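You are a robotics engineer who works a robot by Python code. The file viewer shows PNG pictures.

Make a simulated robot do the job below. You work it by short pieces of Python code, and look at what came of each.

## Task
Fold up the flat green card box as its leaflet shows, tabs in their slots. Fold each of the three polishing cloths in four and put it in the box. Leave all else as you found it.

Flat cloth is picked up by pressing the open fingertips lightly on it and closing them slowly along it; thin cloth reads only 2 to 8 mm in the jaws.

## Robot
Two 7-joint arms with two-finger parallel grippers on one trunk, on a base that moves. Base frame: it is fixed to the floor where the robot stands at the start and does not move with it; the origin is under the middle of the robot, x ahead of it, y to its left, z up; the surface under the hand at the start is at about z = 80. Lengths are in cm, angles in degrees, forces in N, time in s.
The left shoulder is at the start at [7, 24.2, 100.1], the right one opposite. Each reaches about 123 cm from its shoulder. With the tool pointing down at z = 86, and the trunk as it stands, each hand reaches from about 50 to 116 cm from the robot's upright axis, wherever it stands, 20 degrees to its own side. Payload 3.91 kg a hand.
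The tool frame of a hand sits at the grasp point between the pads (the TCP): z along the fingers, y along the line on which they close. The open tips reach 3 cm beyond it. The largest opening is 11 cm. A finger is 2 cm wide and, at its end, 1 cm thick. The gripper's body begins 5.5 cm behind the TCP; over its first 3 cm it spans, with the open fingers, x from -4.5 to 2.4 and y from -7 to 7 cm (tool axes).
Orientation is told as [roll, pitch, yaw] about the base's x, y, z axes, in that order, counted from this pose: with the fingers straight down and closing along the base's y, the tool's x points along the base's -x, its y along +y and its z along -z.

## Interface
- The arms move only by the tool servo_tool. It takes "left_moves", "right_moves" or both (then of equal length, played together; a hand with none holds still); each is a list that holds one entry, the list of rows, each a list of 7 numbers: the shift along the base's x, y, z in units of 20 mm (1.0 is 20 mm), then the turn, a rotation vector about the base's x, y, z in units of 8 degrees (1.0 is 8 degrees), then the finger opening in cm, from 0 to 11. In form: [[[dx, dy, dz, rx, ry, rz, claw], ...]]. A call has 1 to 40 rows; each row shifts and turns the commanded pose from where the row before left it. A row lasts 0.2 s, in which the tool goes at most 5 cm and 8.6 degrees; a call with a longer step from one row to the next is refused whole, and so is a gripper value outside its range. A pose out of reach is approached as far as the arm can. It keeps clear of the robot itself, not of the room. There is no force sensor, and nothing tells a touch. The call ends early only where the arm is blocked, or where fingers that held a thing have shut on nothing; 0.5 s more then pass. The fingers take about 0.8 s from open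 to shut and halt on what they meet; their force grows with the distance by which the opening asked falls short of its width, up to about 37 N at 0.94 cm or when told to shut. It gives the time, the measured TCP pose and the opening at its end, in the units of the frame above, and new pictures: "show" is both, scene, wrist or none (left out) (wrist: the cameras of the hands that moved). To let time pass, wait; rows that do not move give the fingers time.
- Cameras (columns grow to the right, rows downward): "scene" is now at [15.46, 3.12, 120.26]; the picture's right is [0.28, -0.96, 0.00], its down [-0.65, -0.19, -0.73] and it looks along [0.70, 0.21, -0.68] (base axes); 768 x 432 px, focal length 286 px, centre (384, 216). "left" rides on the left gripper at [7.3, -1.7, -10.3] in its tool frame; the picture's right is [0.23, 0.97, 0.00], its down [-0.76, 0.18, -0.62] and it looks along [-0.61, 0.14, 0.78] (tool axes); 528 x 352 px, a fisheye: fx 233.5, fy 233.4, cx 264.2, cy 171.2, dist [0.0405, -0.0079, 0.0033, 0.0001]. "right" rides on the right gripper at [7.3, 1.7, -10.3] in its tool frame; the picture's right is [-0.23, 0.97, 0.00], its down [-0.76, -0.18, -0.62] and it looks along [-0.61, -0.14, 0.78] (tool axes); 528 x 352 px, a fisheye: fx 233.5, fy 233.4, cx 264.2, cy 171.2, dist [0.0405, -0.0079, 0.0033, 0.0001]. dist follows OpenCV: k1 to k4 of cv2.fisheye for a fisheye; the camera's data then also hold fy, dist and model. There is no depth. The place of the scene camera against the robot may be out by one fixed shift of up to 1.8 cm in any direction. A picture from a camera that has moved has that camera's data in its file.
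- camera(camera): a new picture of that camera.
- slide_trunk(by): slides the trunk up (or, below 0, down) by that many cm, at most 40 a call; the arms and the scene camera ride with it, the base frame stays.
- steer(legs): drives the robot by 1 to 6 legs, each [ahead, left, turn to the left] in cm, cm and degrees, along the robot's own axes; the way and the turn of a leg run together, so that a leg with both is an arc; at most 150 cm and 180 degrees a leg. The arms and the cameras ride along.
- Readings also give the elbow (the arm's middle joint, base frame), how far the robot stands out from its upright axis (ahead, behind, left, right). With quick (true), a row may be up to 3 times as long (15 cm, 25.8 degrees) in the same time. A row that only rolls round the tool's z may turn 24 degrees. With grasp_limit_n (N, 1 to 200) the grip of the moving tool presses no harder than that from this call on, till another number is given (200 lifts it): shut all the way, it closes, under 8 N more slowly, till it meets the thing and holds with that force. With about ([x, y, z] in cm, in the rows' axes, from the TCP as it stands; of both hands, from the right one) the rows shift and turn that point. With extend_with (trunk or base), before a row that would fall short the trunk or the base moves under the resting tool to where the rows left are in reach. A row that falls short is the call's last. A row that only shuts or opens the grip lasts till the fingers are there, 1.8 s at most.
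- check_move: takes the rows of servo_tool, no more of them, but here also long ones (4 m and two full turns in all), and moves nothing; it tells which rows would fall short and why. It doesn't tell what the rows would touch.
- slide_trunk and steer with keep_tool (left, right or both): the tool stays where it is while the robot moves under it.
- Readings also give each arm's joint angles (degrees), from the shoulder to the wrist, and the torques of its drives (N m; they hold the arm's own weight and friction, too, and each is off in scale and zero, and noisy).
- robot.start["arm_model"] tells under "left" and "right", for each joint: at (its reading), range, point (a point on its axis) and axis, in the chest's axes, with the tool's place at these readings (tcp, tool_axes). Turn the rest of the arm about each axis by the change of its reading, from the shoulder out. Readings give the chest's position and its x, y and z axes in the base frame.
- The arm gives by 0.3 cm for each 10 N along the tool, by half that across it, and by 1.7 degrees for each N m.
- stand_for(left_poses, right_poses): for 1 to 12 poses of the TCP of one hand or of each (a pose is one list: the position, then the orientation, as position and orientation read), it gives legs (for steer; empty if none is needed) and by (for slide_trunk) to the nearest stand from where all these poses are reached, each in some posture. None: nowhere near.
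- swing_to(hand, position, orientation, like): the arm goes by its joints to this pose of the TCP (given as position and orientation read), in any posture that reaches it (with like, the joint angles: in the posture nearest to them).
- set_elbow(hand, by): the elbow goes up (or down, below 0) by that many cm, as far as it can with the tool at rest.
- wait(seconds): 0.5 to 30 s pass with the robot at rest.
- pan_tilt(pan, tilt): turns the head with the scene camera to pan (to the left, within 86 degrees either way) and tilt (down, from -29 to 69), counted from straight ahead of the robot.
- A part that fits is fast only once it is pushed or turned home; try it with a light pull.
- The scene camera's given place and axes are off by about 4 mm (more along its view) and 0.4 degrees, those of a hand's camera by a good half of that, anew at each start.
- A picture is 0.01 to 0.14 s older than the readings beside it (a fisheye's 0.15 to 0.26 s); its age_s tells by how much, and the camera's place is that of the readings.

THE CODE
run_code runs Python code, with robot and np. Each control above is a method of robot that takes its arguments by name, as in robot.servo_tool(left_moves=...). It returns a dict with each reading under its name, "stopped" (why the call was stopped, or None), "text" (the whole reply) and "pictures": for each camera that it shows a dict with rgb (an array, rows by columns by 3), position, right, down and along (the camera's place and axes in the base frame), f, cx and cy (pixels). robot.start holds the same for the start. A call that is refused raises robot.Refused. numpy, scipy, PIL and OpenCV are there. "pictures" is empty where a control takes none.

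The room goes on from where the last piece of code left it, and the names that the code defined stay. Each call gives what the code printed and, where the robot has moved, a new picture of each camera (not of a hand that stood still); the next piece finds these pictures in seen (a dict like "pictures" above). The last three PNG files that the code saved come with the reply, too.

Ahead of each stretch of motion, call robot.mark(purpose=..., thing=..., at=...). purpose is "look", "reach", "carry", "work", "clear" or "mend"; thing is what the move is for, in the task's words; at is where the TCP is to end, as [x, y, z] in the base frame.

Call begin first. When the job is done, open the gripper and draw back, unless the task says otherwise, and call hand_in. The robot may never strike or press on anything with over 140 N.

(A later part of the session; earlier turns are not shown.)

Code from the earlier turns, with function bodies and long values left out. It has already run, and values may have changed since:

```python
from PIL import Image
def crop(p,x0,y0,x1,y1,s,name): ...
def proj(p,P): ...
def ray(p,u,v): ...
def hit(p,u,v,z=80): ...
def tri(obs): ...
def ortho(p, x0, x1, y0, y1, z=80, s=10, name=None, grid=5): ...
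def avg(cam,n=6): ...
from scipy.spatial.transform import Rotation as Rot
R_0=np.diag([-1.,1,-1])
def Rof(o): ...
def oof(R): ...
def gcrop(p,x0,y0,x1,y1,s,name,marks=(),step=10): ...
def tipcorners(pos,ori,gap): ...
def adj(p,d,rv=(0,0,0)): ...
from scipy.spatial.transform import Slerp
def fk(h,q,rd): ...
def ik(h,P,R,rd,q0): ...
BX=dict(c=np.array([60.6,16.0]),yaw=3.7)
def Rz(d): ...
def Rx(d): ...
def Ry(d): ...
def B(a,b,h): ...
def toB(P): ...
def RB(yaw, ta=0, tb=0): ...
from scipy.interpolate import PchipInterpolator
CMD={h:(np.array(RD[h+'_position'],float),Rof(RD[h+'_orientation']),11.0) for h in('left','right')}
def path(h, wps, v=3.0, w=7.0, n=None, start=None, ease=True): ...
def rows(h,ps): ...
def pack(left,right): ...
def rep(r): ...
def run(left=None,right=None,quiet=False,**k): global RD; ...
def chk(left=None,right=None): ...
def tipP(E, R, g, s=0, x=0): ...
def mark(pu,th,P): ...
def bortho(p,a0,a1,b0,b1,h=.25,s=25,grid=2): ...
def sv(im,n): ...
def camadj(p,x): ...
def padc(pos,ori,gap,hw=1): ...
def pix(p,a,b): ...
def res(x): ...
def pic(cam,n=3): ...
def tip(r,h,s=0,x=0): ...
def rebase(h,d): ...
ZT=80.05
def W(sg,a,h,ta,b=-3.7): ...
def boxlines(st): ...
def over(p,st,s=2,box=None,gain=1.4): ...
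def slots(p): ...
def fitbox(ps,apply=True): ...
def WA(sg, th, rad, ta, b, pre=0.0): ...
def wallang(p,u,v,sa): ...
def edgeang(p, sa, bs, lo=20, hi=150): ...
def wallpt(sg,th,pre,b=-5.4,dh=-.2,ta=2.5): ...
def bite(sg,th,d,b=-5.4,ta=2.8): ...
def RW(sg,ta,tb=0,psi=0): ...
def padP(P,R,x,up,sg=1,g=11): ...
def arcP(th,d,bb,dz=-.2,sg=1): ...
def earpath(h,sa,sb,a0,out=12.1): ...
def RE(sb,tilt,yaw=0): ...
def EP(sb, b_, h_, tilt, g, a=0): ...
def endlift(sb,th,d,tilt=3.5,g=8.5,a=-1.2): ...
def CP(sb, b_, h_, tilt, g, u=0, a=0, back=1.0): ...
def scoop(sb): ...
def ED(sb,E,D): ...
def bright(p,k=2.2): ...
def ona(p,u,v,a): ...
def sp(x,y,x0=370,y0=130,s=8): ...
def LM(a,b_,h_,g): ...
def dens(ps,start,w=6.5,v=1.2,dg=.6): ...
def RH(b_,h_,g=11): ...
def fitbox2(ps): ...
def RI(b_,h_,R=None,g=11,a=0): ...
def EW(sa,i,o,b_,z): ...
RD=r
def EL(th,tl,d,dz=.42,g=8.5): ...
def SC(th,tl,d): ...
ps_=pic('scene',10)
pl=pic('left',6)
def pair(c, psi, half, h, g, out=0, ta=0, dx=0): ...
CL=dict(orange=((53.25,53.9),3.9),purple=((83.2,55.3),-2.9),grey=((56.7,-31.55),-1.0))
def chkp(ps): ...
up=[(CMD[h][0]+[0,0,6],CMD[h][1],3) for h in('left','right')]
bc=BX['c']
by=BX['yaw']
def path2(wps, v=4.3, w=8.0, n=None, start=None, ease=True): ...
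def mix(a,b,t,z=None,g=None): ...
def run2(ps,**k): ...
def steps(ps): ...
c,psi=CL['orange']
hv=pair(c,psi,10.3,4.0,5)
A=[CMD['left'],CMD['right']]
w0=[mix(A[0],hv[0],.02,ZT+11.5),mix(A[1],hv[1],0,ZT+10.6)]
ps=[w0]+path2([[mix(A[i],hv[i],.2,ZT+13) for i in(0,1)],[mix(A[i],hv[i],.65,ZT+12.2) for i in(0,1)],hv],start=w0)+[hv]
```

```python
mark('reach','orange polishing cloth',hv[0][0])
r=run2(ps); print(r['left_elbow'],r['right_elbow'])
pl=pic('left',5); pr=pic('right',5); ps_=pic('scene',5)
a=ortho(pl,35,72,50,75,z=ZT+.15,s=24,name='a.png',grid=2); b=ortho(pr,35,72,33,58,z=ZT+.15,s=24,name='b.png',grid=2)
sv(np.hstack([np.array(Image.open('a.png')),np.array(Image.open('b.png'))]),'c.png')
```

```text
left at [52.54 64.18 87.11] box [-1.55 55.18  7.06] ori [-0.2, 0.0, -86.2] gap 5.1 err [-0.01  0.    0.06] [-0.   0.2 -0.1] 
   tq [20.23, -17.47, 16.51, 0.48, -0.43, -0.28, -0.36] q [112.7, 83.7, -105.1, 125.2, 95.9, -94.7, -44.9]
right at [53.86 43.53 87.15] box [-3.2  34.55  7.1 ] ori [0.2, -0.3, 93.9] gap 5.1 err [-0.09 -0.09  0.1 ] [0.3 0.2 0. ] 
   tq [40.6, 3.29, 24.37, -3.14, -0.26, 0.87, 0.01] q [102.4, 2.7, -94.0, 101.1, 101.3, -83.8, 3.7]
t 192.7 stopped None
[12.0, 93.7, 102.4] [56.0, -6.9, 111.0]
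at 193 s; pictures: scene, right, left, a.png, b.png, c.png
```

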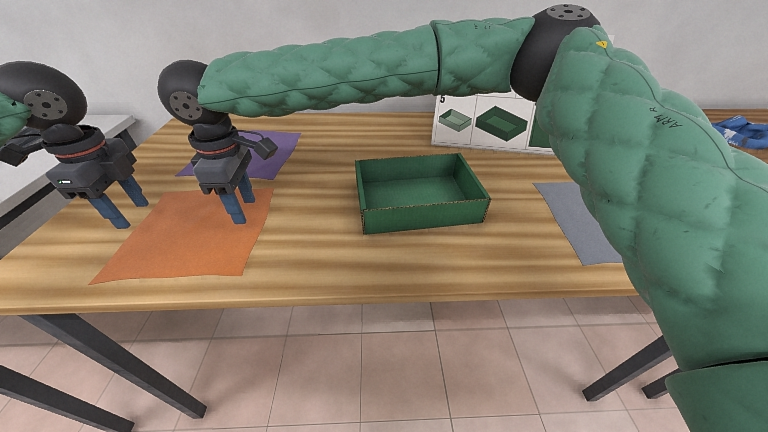

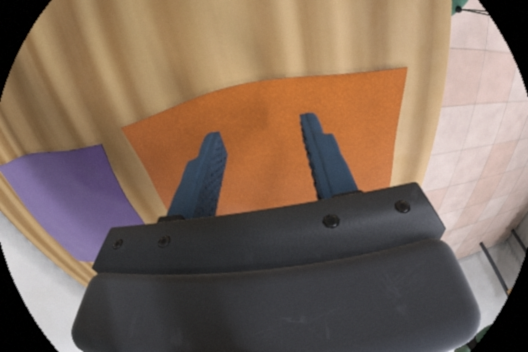

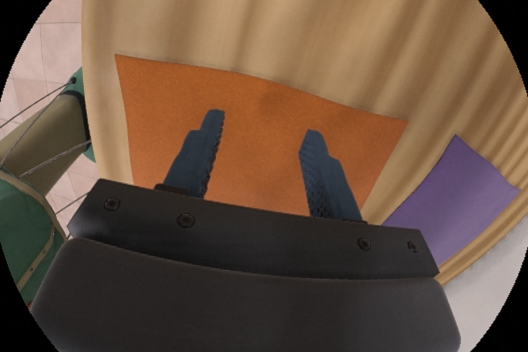

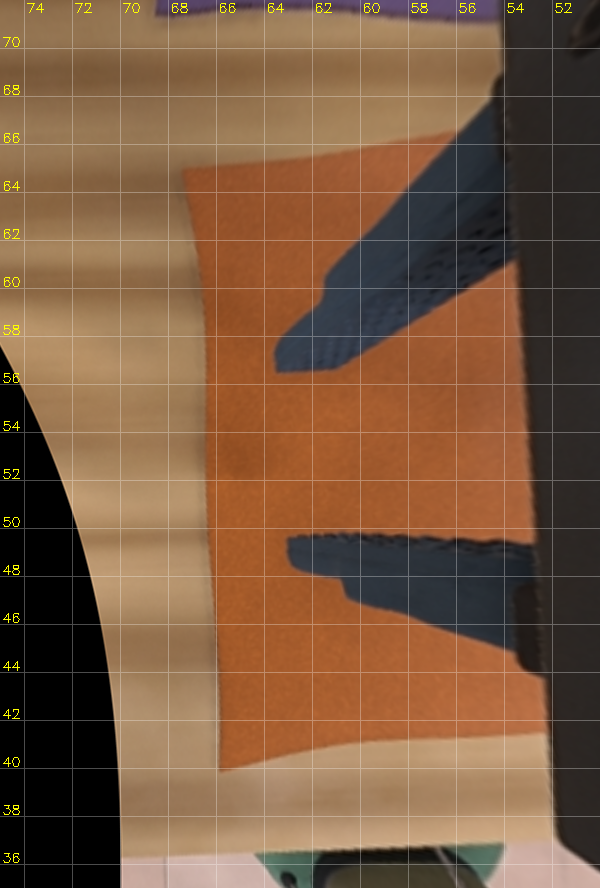

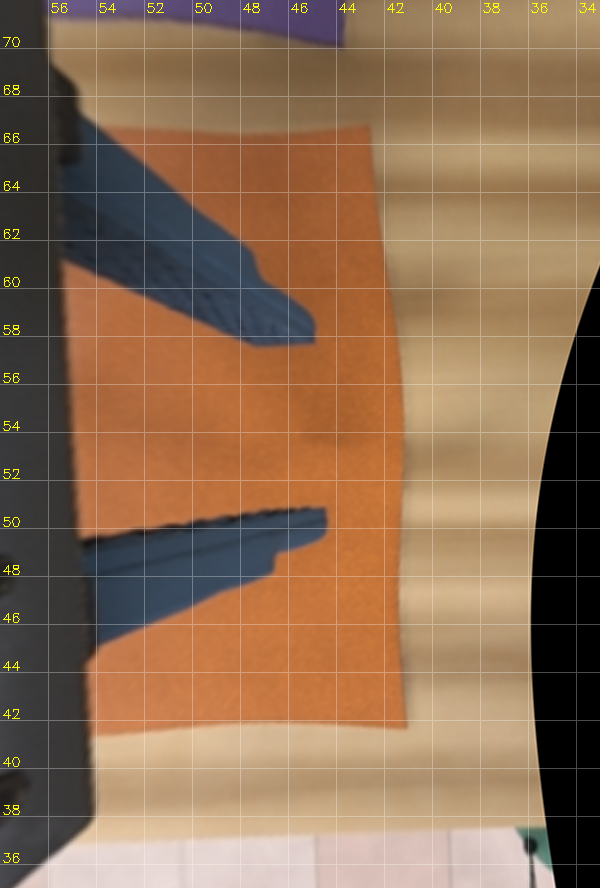

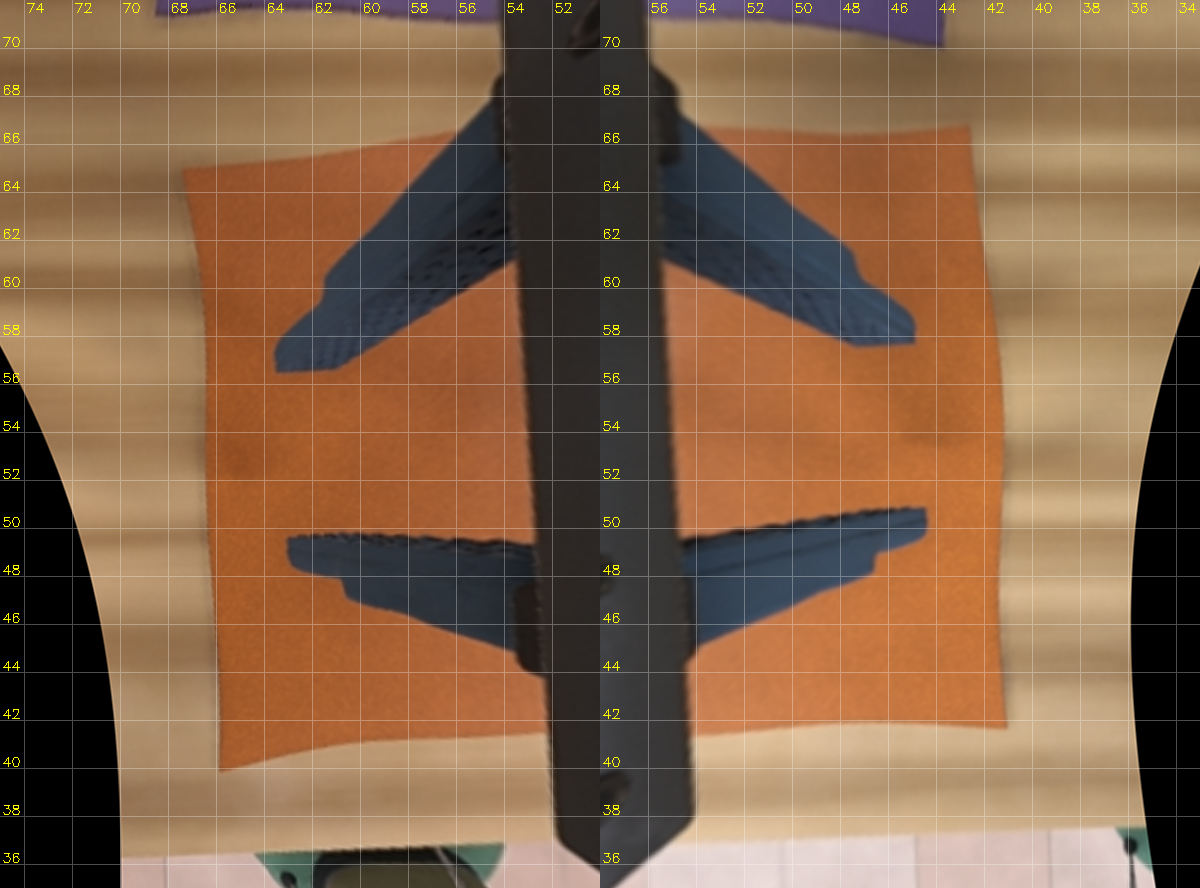

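```python
c=(53.45,53.85); psi=4.0
ps=[pair(c,psi,10.55,h_,5) for h_ in(2.6,1.2,.4,0.0,-.1,-.1)]
mark('reach','orange polishing cloth',ps[-1][0][0])
r=run2(ps)
def tips(r): 
    for h in('left','right'):
        R=Rof(r[h+'_orientation']); print(h,[np.round(np.array(r[h+'_position'])+R@np.array([0,s*r[h+'_finger_gap']/2,3])-[0,0,ZT],2).tolist() for s in(1,-1)])
tips(r)
```

```text
left at [52.65 64.33 83.15] box [-1.42 55.31  3.1 ] ori [-0.1, 0.0, -86.3] gap 5.0 err [-0.06 -0.04  0.2 ] [-0.   0.1 -0.3] 
   tq [17.46, -15.14, 15.38, 0.25, -0.15, -0.23, -0.47] q [109.5, 84.1, -106.8, 125.4, 92.7, -90.9, -45.3]
right at [54.   43.22 83.23] box [-3.1  34.22  3.18] ori [0.1, -0.2, 93.9] gap 4.83 err [-0.19 -0.11  0.28] [ 0.2  0.1 -0.1] 
   tq [36.38, 2.73, 18.71, -1.75, -0.15, 0.62, 0.0] q [100.5, 2.6, -96.6, 101.6, 98.7, -81.6, 3.9]
t 194.3 stopped None
left [[55.14, 64.49, 0.1], [50.15, 64.17, 0.1]]
right [[51.58, 43.07, 0.18], [56.4, 43.39, 0.18]]
at 194 s; pictures: scene, right, left
```

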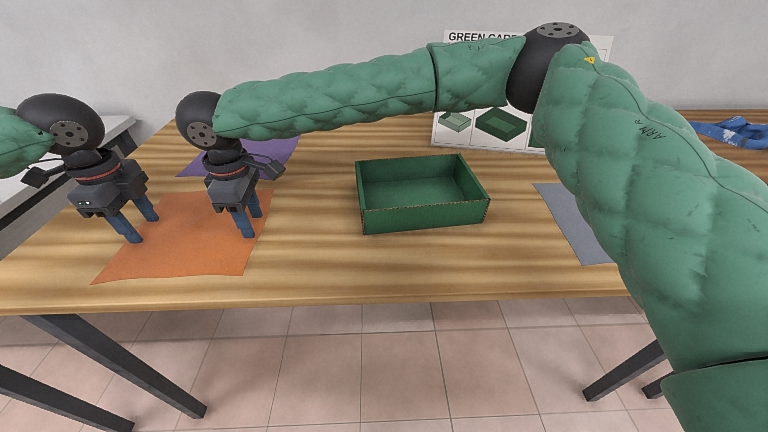

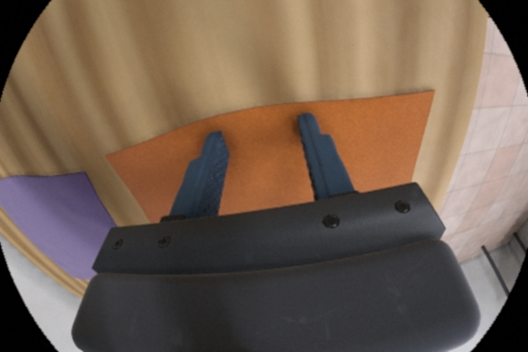

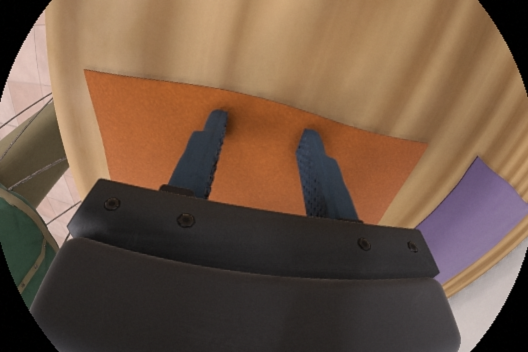

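```python
ps=[pair(c,psi,10.55,-.1,g) for g in(4.4,3.8,3.2,2.6,2.0,1.4,.7,0,0,0)]
mark('work','orange polishing cloth: pinch its middle line',ps[-1][0][0])
r=run2(ps); tips(r)
def views(box=(40,110,330,310),s=4,g=1.3):
    global pl,pr,ps_
    pl=pic('left',3); pr=pic('right',3); ps_=pic('scene',5)
    gcrop(bright(ps_,g),*box,s,'a.png',step=20)
    sv(np.vstack([gcrop(bright(q,g),40,20,490,230,2,None,step=50) for q in(pl,pr)]),'b.png')
views()
```

```text
left at [52.71 64.33 83.14] box [-1.36 55.3   3.09] ori [0.0, 0.1, -86.3] gap 0.3 err [-0.   -0.04  0.19] [ 0.1  0.  -0.3] 
   tq [17.99, -14.86, 14.56, 1.5, -0.21, -0.41, -0.44] q [109.4, 84.0, -106.7, 125.4, 92.6, -90.9, -45.3]
right at [54.02 43.25 83.22] box [-3.08 34.25  3.17] ori [0.0, -0.2, 93.8] gap 0.25 err [-0.17 -0.08  0.27] [ 0.2  0.  -0.2] 
   tq [39.35, 3.21, 17.95, -3.27, -0.08, 0.72, 0.03] q [100.5, 2.6, -96.6, 101.6, 98.6, -81.6, 4.0]
t 217.3 stopped None
left [[52.86, 64.34, 0.09], [52.56, 64.33, 0.09]]
right [[53.89, 43.25, 0.17], [54.14, 43.27, 0.17]]
at 217 s; pictures: scene, right, left, a.png, b.png
```

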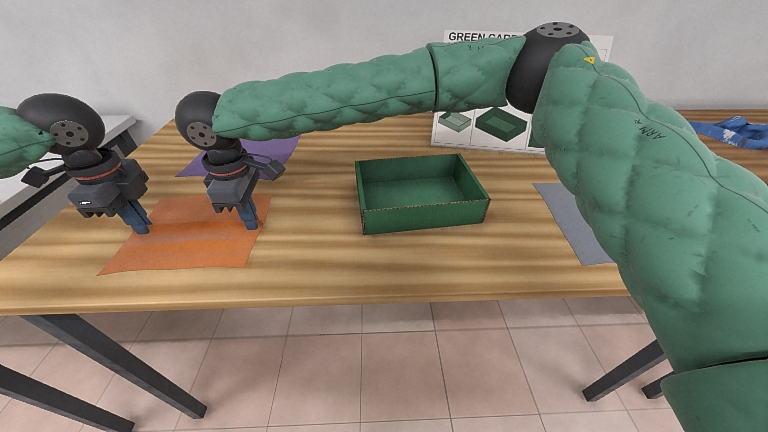

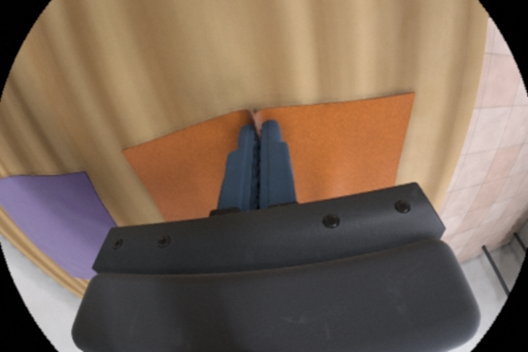

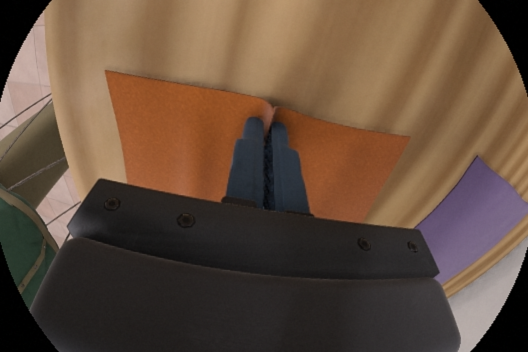

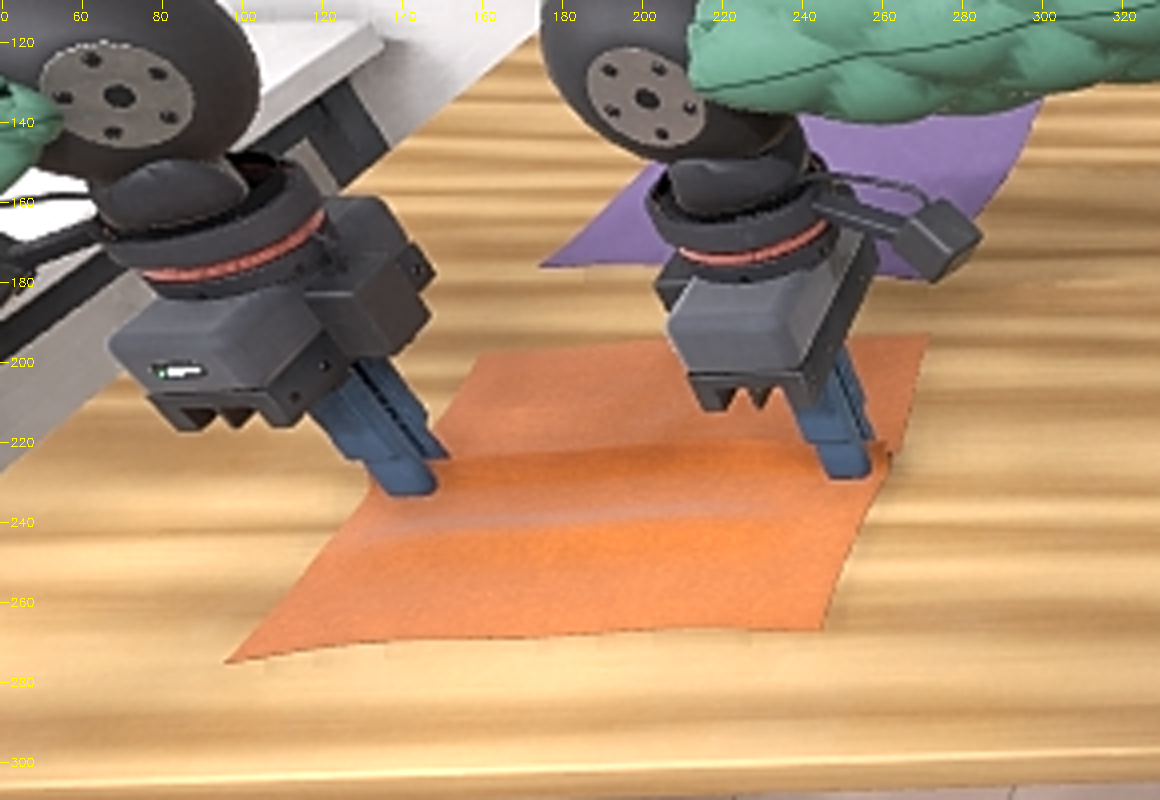

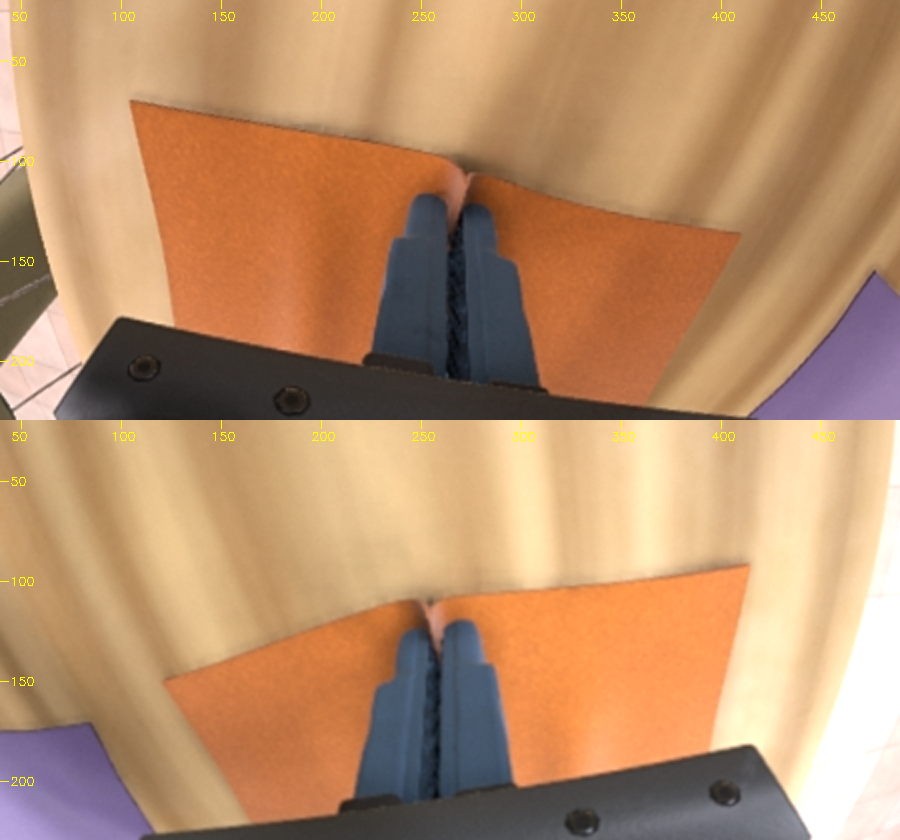

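```python
def toP(P,c,psi): return Rz(-psi)@(np.array(P)-np.r_[c[0],c[1],ZT])
def cmask(im,col):
    im=im.astype(float)+1; r_,g_,b_=im[...,0],im[...,1],im[...,2]
    if col=='orange': return (r_/g_>1.42)&(r_>50)
    if col=='purple': return (b_/g_>1.15)&(r_/g_>1.0)
    if col=='grey': return (b_/r_>.95)&(b_/r_<1.35)&(im.sum(-1)>200)
for p,uv in((pl,[(105,70),(409,136)]),(pr,[(122,149),(414,92)])):
    print([np.round(toP(hit(p,u,v,ZT+.15),c,psi),2) for u,v in uv])
def portho(p,c,psi,x0,x1,y0,y1,h=.15,s=20,grid=2,gain=1.2):
    global BX
    k=BX; BX=dict(c=np.array(c,float),yaw=psi)
    try: im=bortho(dict(p,rgb=np.clip(p['rgb']*(gain/1.35),0,255).astype(np.uint8)),x0,x1,y0,y1,h,s,grid)
    finally: BX=k
    return im
sv(np.hstack([portho(pl,c,psi,-15,15,0,15,s=25),portho(pr,c,psi,-15,15,-15,0,s=25),portho(ps_,c,psi,-15,15,-15,15,s=25)]),'a.png')
```

```text
[array([-10.68,  13.03,   0.15]), array([10.06, 12.89,  0.15])]
[array([ 10.31, -12.03,   0.15]), array([-10.76, -11.76,   0.15])]
at 217 s; pictures: a.png
```

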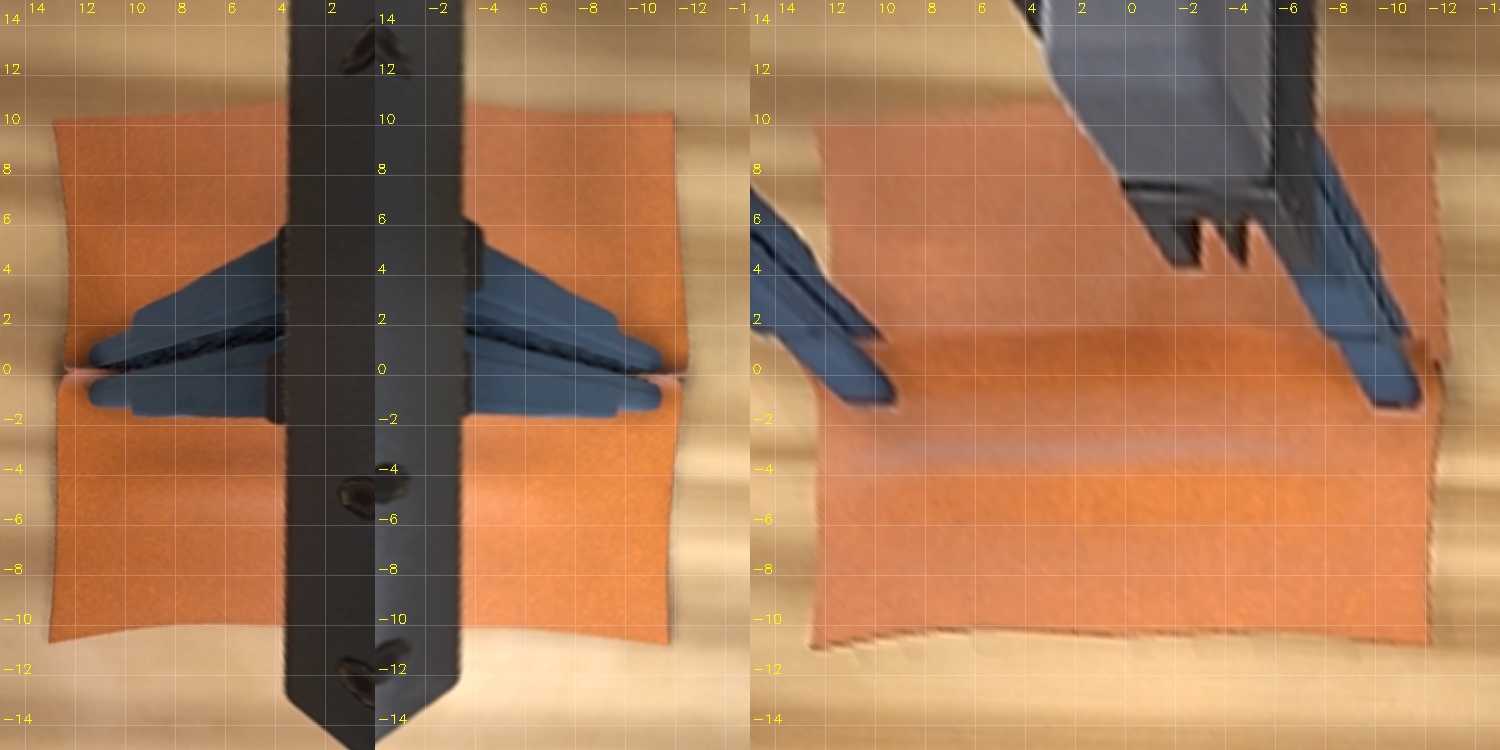

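```python
ps=path2([pair(c,psi,10.55,3,0,dx=-.3),pair(c,psi,10.55,9,0,dx=-2.3),pair(c,psi,10.55,13.5,0,dx=-4.5)],v=2.2); ps+=[ps[-1]]
mark('work','orange polishing cloth: lift it by its middle line',ps[-1][0][0])
r=run2(ps); tips(r); views()
```

```text
left at [48.19 64.05 96.6 ] box [-5.88 55.67 16.55] ori [-0.1, 0.0, -86.3] gap 0.3 err [-0.04 -0.01  0.05] [-0.   0.1 -0.3] 
   tq [17.17, -23.02, 16.31, -2.06, -0.27, -0.38, -0.39] q [120.8, 85.5, -100.6, 127.5, 103.9, -104.4, -42.9]
right at [49.62 43.03 96.65] box [-7.47 34.66 16.6 ] ori [0.1, -0.2, 93.9] gap 0.25 err [-0.08  0.02  0.1 ] [ 0.2  0.1 -0.1] 
   tq [40.38, 5.89, 22.21, -4.77, -0.07, 0.38, -0.06] q [108.4, 3.2, -88.5, 103.7, 108.0, -87.7, 6.7]
t 219.6 stopped None
left [[48.33, 64.06, 13.55], [48.04, 64.04, 13.55]]
right [[49.49, 43.03, 13.6], [49.74, 43.05, 13.6]]
at 220 s; pictures: scene, right, left, a.png, b.png
```

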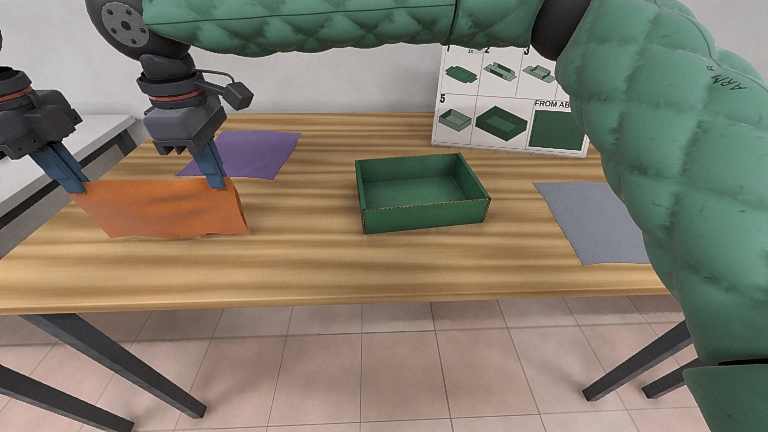

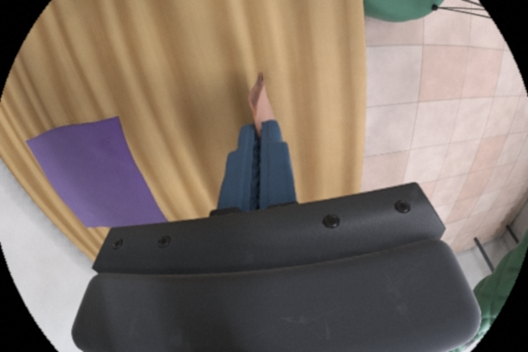

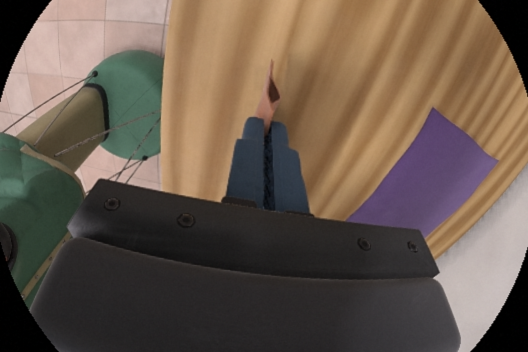

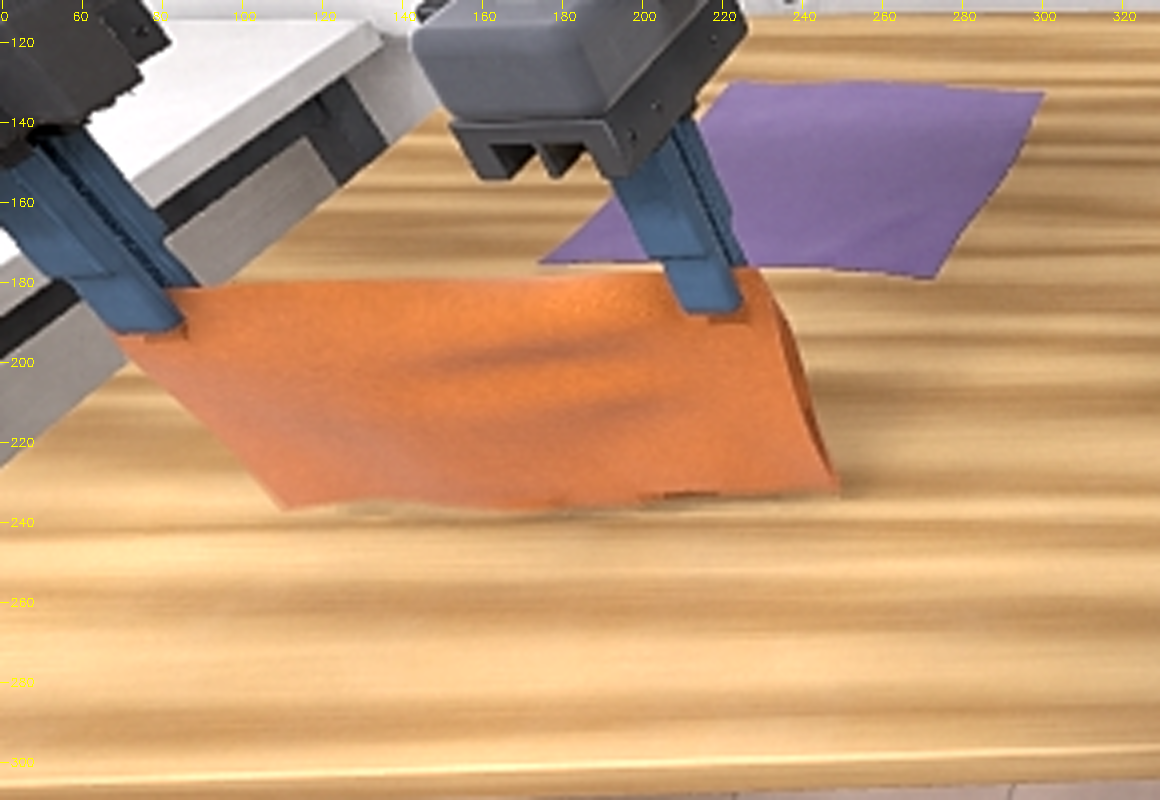

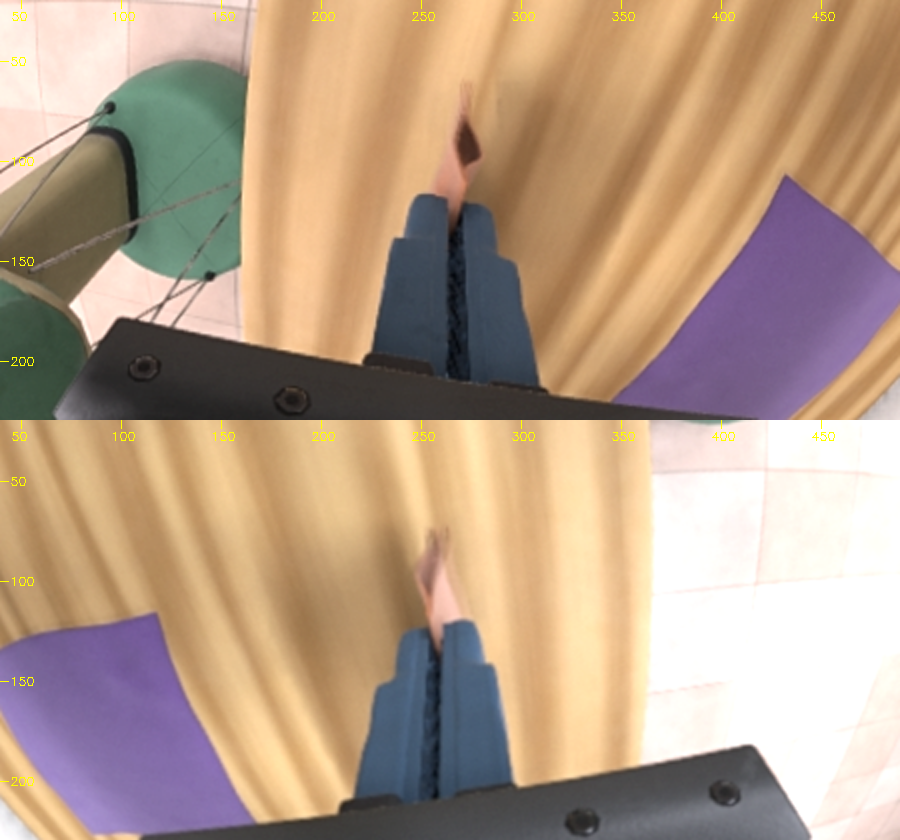

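```python
print('floor thing',np.round(hit(pl,130,105,0)),np.round(hit(pl,130,105,30)),np.round(hit(pl,130,105,60)),'right',np.round(hit(pr,400,0,0)),np.round(hit(pr,400,0,30)))
print(tri([(pl,130,50),(pr,400,20)]))
X,e=tri([(ps_,110,236.5),(pl,271,61)]); print(np.round(toP(X,c,psi),2),e)
X,e=tri([(ps_,248.5,233),(pr,262,73)]); print(np.round(toP(X,c,psi),2),e)
print(RD['left_elbow'],RD['right_elbow'],RD['stands out'])
gcrop(bright(pl,1.6),0,0,200,352,3,'a.png',step=50)
```

```text
floor thing [-10.  12.   0.] [ 6. 28. 30.] [21. 45. 60.] right [-14.  34.   0.] [ 4. 34. 30.]
(array([-9.80723842, 42.68623448,  4.85704424]), [array([-1.8, -0.1]), array([-1.9, -0.2])])
[-4.3  12.79  2.49] [array([-0.4,  0.3]), array([0.5, 0.5])]
[ -4.82 -11.72   2.4 ] [array([-1.3,  0.1]), array([-1.1, -1.8])]
[10.0, 94.0, 103.0] [54.4, -7.4, 116.8] [68.0, 27.0, 87.0, 32.0]
at 220 s; pictures: a.png
```

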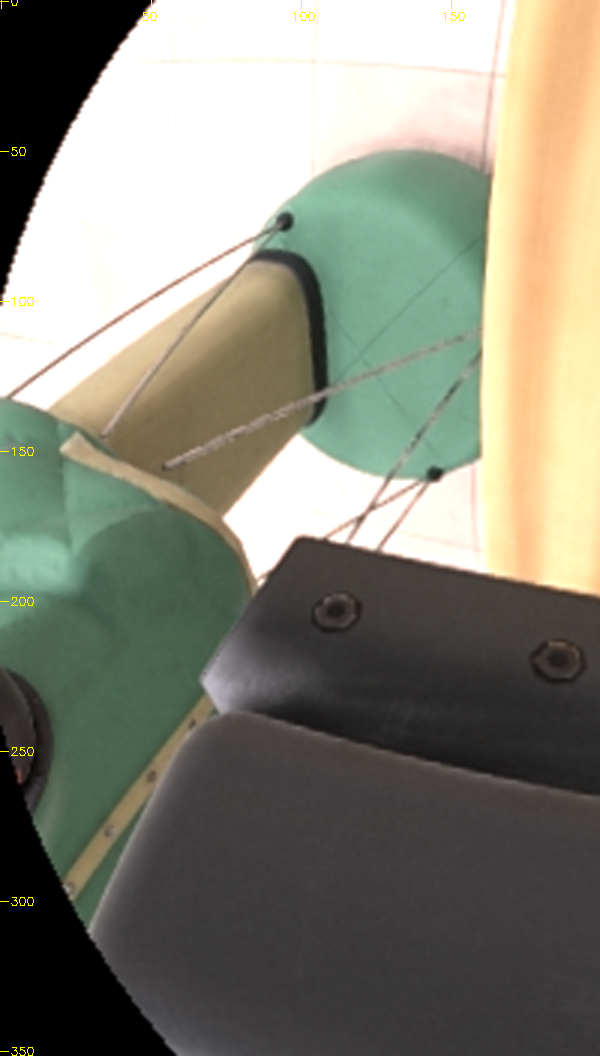

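```python
LAY=[(.6,12.0,0),(1.8,10.7,-3),(4.0,8.7,-10),(7.0,6.1,-18),(10.0,3.6,-26),(12.5,1.9,-32),(14.0,1.15,-35)]
ps=path2([pair(c,psi,10.55,h_,0,ta=t_,dx=d_-4.5) for d_,h_,t_ in LAY],v=2.3,w=6); ps+=[ps[-1]]
steps(ps); chkp(ps)
mark('work','orange polishing cloth: lay it down folded in half',ps[-1][0][0])
r=run2(ps); tips(r); views((80,110,370,310))
```

```text
left 12 max step 2.16 4.49
right 12 max step 2.16 4.49
every row is in reach
left at [63.94 65.11 83.74] box [ 9.86 54.47  3.69] ori [-35.0, 0.0, -86.2] gap 0.3 err [ 0.03 -0.05  0.08] [-0.   0.  -0.2] 
   tq [36.91, -12.84, 18.12, -0.29, -0.11, -0.81, -0.47] q [106.8, 63.7, -111.6, 96.1, 116.5, -111.2, -53.1]
right at [65.21 44.18 83.74] box [ 8.13 33.57  3.69] ori [35.1, -0.2, 93.8] gap 0.25 err [-0.17  0.07  0.08] [ 0.2  0.1 -0.2] 
   tq [47.4, 1.15, 22.56, 0.06, 0.07, 0.49, 0.04] q [90.7, -2.2, -90.4, 70.6, 123.6, -101.2, -17.8]
t 223.8 stopped None
left [[62.35, 65.0, 1.15], [62.1, 64.99, 1.32]]
right [[63.39, 44.07, 1.31], [63.59, 44.08, 1.16]]
at 224 s; pictures: scene, right, left, a.png, b.png
```

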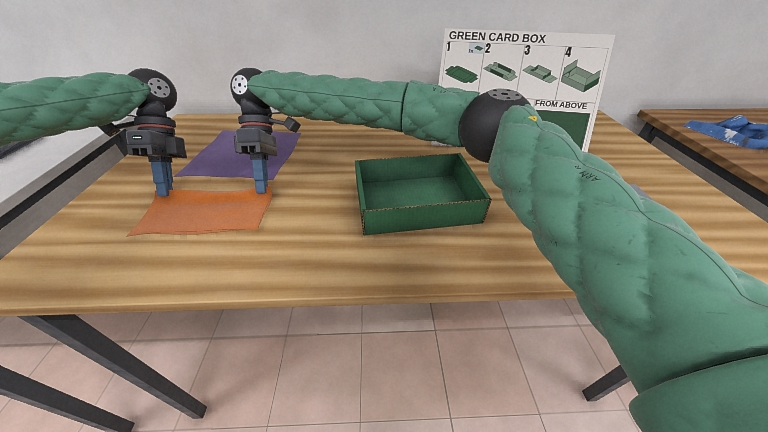

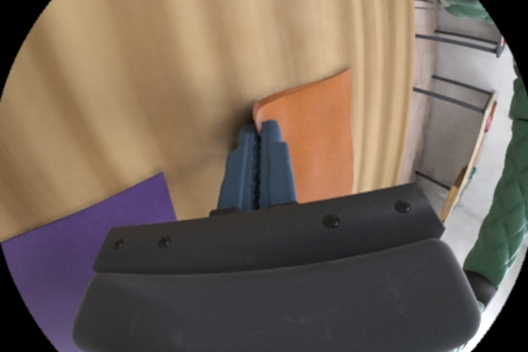

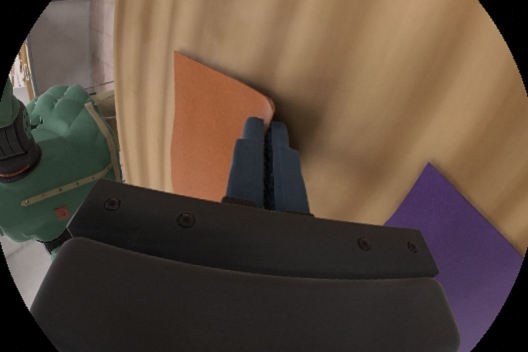

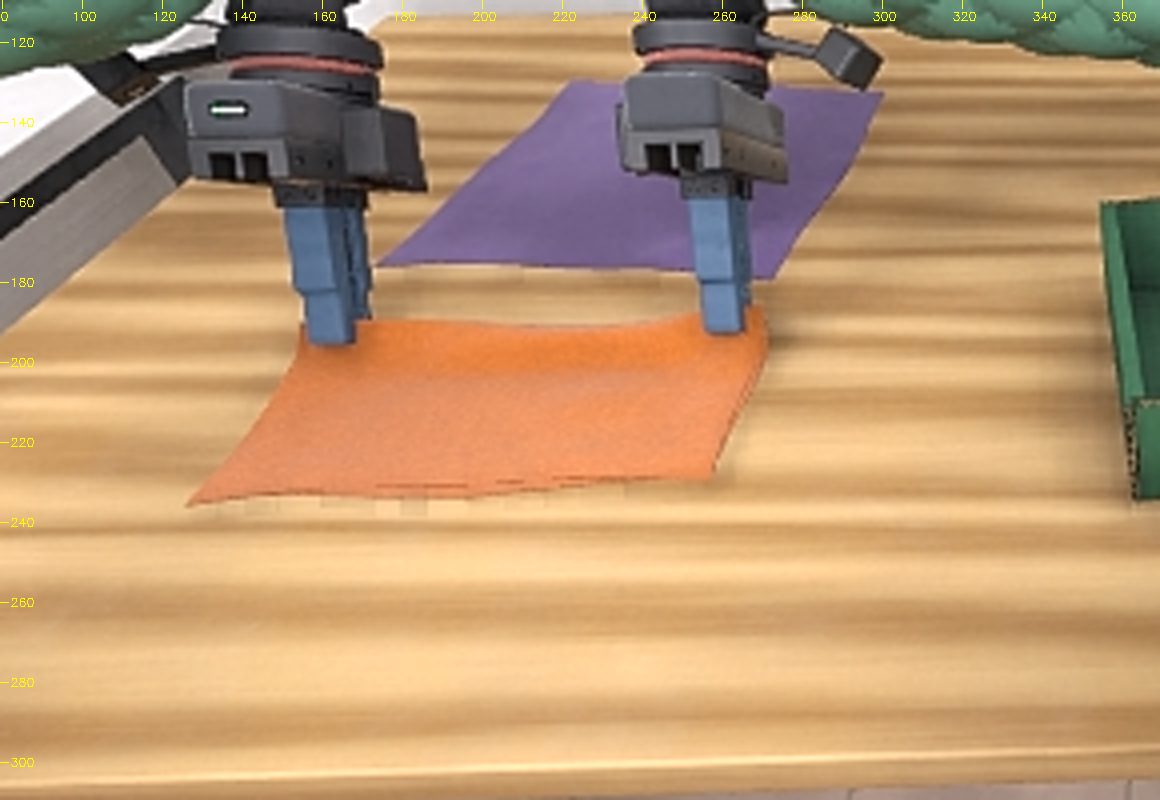

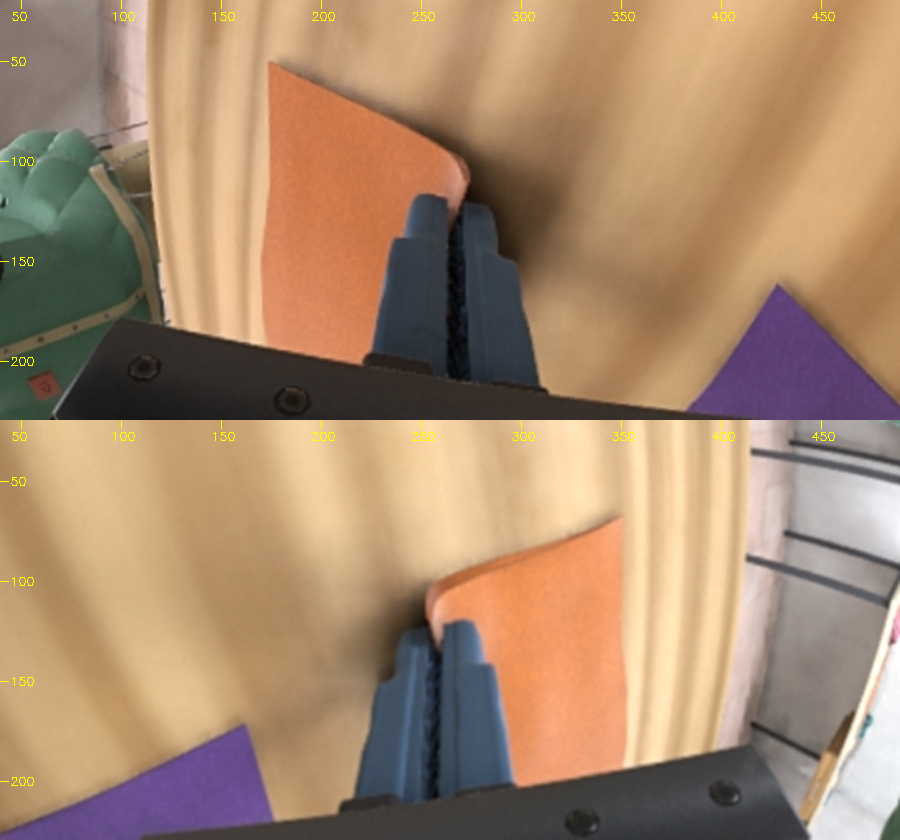

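```python
def ctr(c,psi,dx,dy=0): return tuple((np.r_[c[0],c[1],0]+Rz(psi)@np.array([dx,dy,0]))[:2])
def rel(c,psi,half,dx,h,sg,out=0,ta=35):
    # open and draw the fingers out along their own line; sg: direction of the laying along dx
    s,co=np.sin(np.radians(ta)),np.cos(np.radians(ta))
    return [pair(c,psi,half,h+d*co+e,g,out,-sg*ta,dx+sg*d*s) for d,e,g in((.1,.1,1.4),(.3,.15,1.8),(1.2,.15,2.0),(2.8,.15,2.3))]
c2=ctr(c,psi,5.0,.4); psi2=psi+90
ps=rel(c,psi,10.55,9.5,1.15,1)
ps+=path2([pair(ctr(c,psi,10.5,.1),psi+15,10,5.6,3,.5,-28),pair(ctr(c,psi,7.3,.3),psi+52,7.3,6.2,4.5,1.5,-13),pair(c2,psi2,4.8,4.0,6,2)],start=ps[-1],ease=False,w=7.8); ps+=[ps[-1]]
steps(ps); chkp(ps+[pair(c2,psi2,4.8,0,6,2),pair(c2,psi2,4.8,0,0,2),pair(c2,psi2,4.8,19.5,0,2),pair(bc,by+90,4.8,19.5,0,2,0,8),pair(bc,by+90,4.8,1,0,2,30,-2),pair(bc,by+90,4.8,1,0,2,-30,2)])
```

```text
left 18 max step 2.04 7.47
right 18 max step 1.64 7.45
every row is in reach
at 224 s; pictures: scene
```

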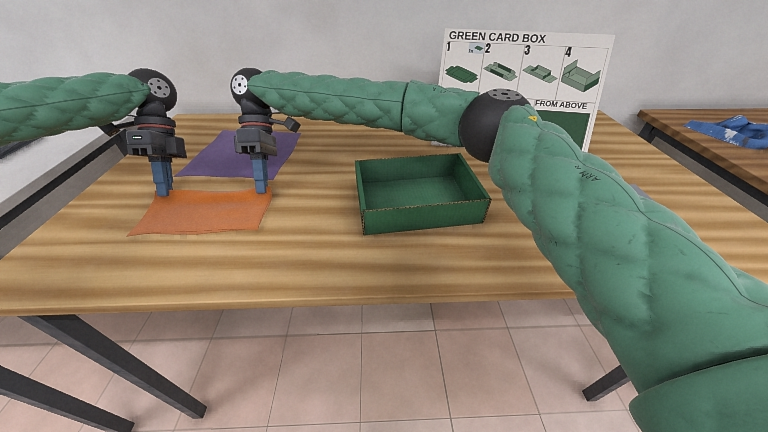

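```python
mark('reach','orange polishing cloth: its short middle line',ps[-1][0][0])
r=run2(ps); tips(r); views((80,110,370,310))
sv(np.hstack([portho(q,c2,psi,-9,9,-15,15,h=.3,s=16) for q in(pl,pr,ps_)]),'c.png')
```

```text
left at [53.53 54.24 87.15] box [-1.99 45.2   7.1 ] ori [-0.2, -1.9, 3.7] gap 6.0 err [ 0.01 -0.02  0.1 ] [-0.2  0.1 -0.3] 
   tq [24.73, -18.4, 15.87, -1.32, -0.28, -0.25, -0.48] q [117.9, 74.4, -111.7, 129.3, 96.9, -88.4, 57.1]
right at [63.11 55.03 87.13] box [ 7.6  44.61  7.08] ori [0.2, -2.0, -175.9] gap 6.05 err [-0.19  0.09  0.08] [-0.2 -0.   0.1] 
   tq [42.55, 3.69, 22.13, -3.23, -0.17, 0.59, -0.24] q [96.1, -10.1, -88.9, 75.2, 97.3, -91.6, -98.6]
t 228.0 stopped None
left [[53.44, 57.23, 4.09], [53.82, 51.24, 4.11]]
right [[63.22, 51.99, 4.09], [62.79, 58.03, 4.07]]
at 228 s; pictures: scene, right, left, a.png, b.png, c.png
```

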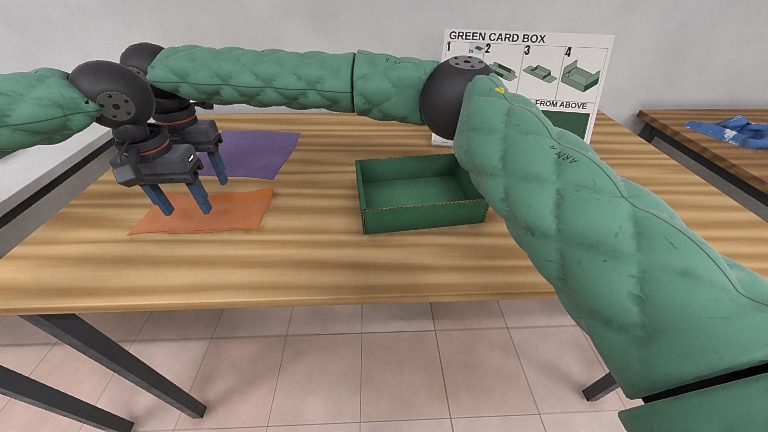

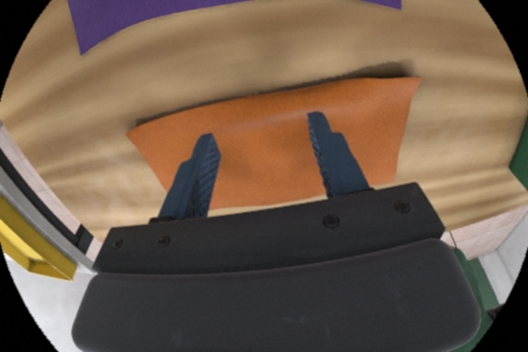

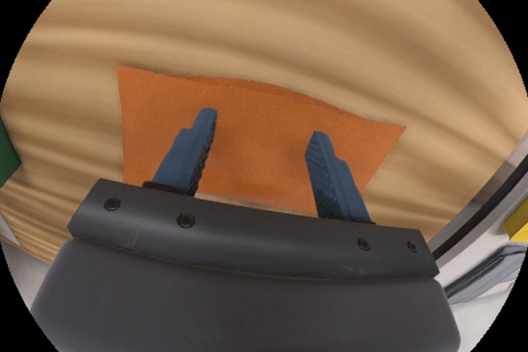

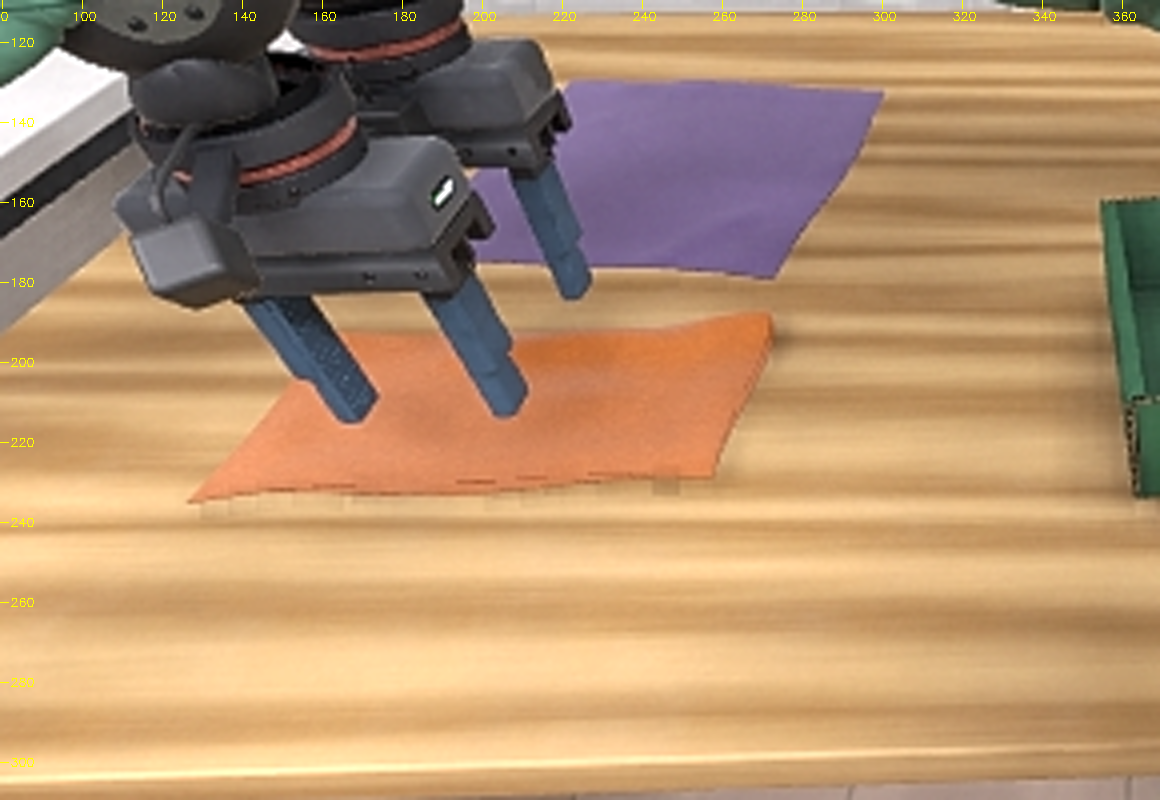

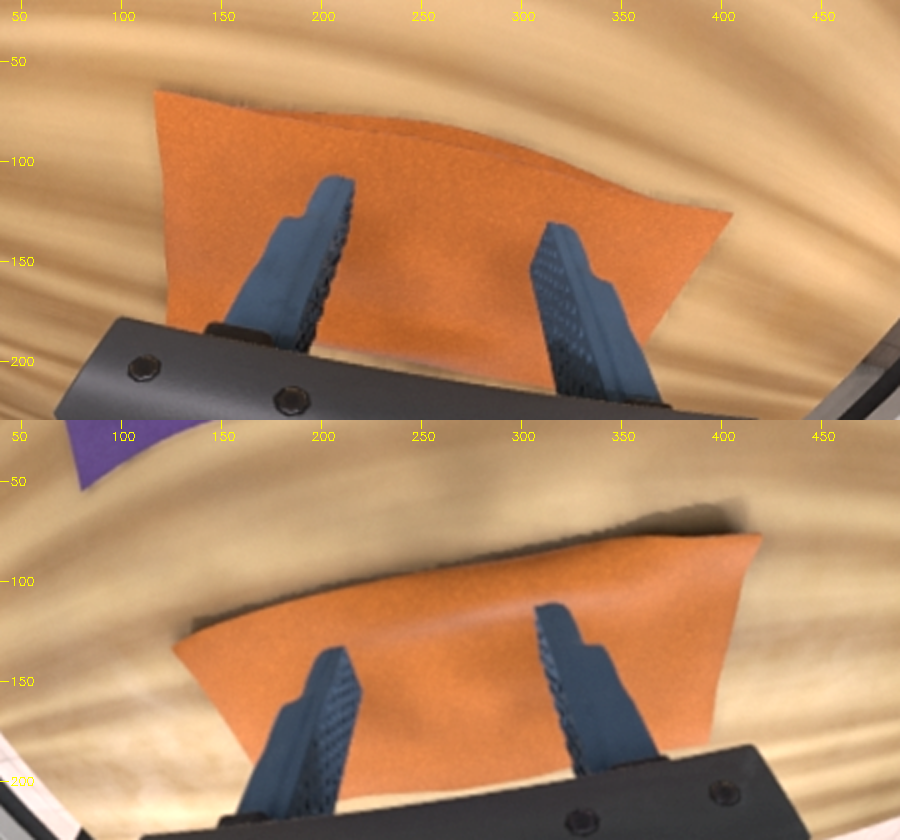

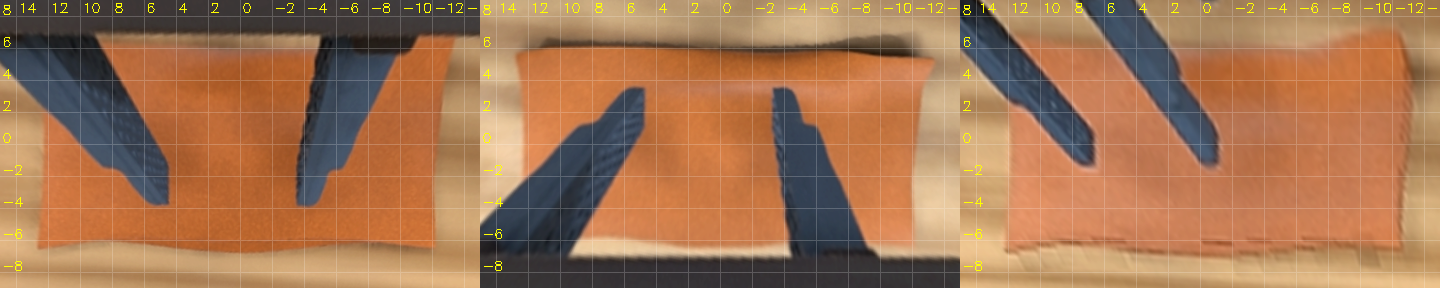

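```python
for ob in([(pl,406,126),(ps_,126.5,235)],[(pl,117,64),(ps_,257.3,228.3)],[(pr,420,76.5),(ps_,272,188.3)]):
    X,e=tri(ob); print(np.round(toP(X,c2,psi),2),e)
print([np.round(toP(hit(pr,126.5,133,ZT+h_),c2,psi),2) for h_ in(.3,.7,1.1)])
sv(np.vstack([portho(q,c2,psi,-8,8,-15,15,h=.3,s=30,grid=1) for q in(pl,pr)]),'c.png')
```

```text
[-6.53 12.51  0.17] [array([-1.5, -0.4]), array([-1. , -0.1])]
[ -6.36 -12.36   0.11] [array([-1. ,  1.3]), array([-0.3,  0.6])]
[  5.69 -12.88   1.07] [array([ 0.8, -0.4]), array([-0.3,  0.2])]
[array([ 5.64, 12.58,  0.3 ]), array([ 5.8 , 12.24,  0.7 ]), array([ 5.96, 11.9 ,  1.1 ])]
at 228 s; pictures: c.png
```

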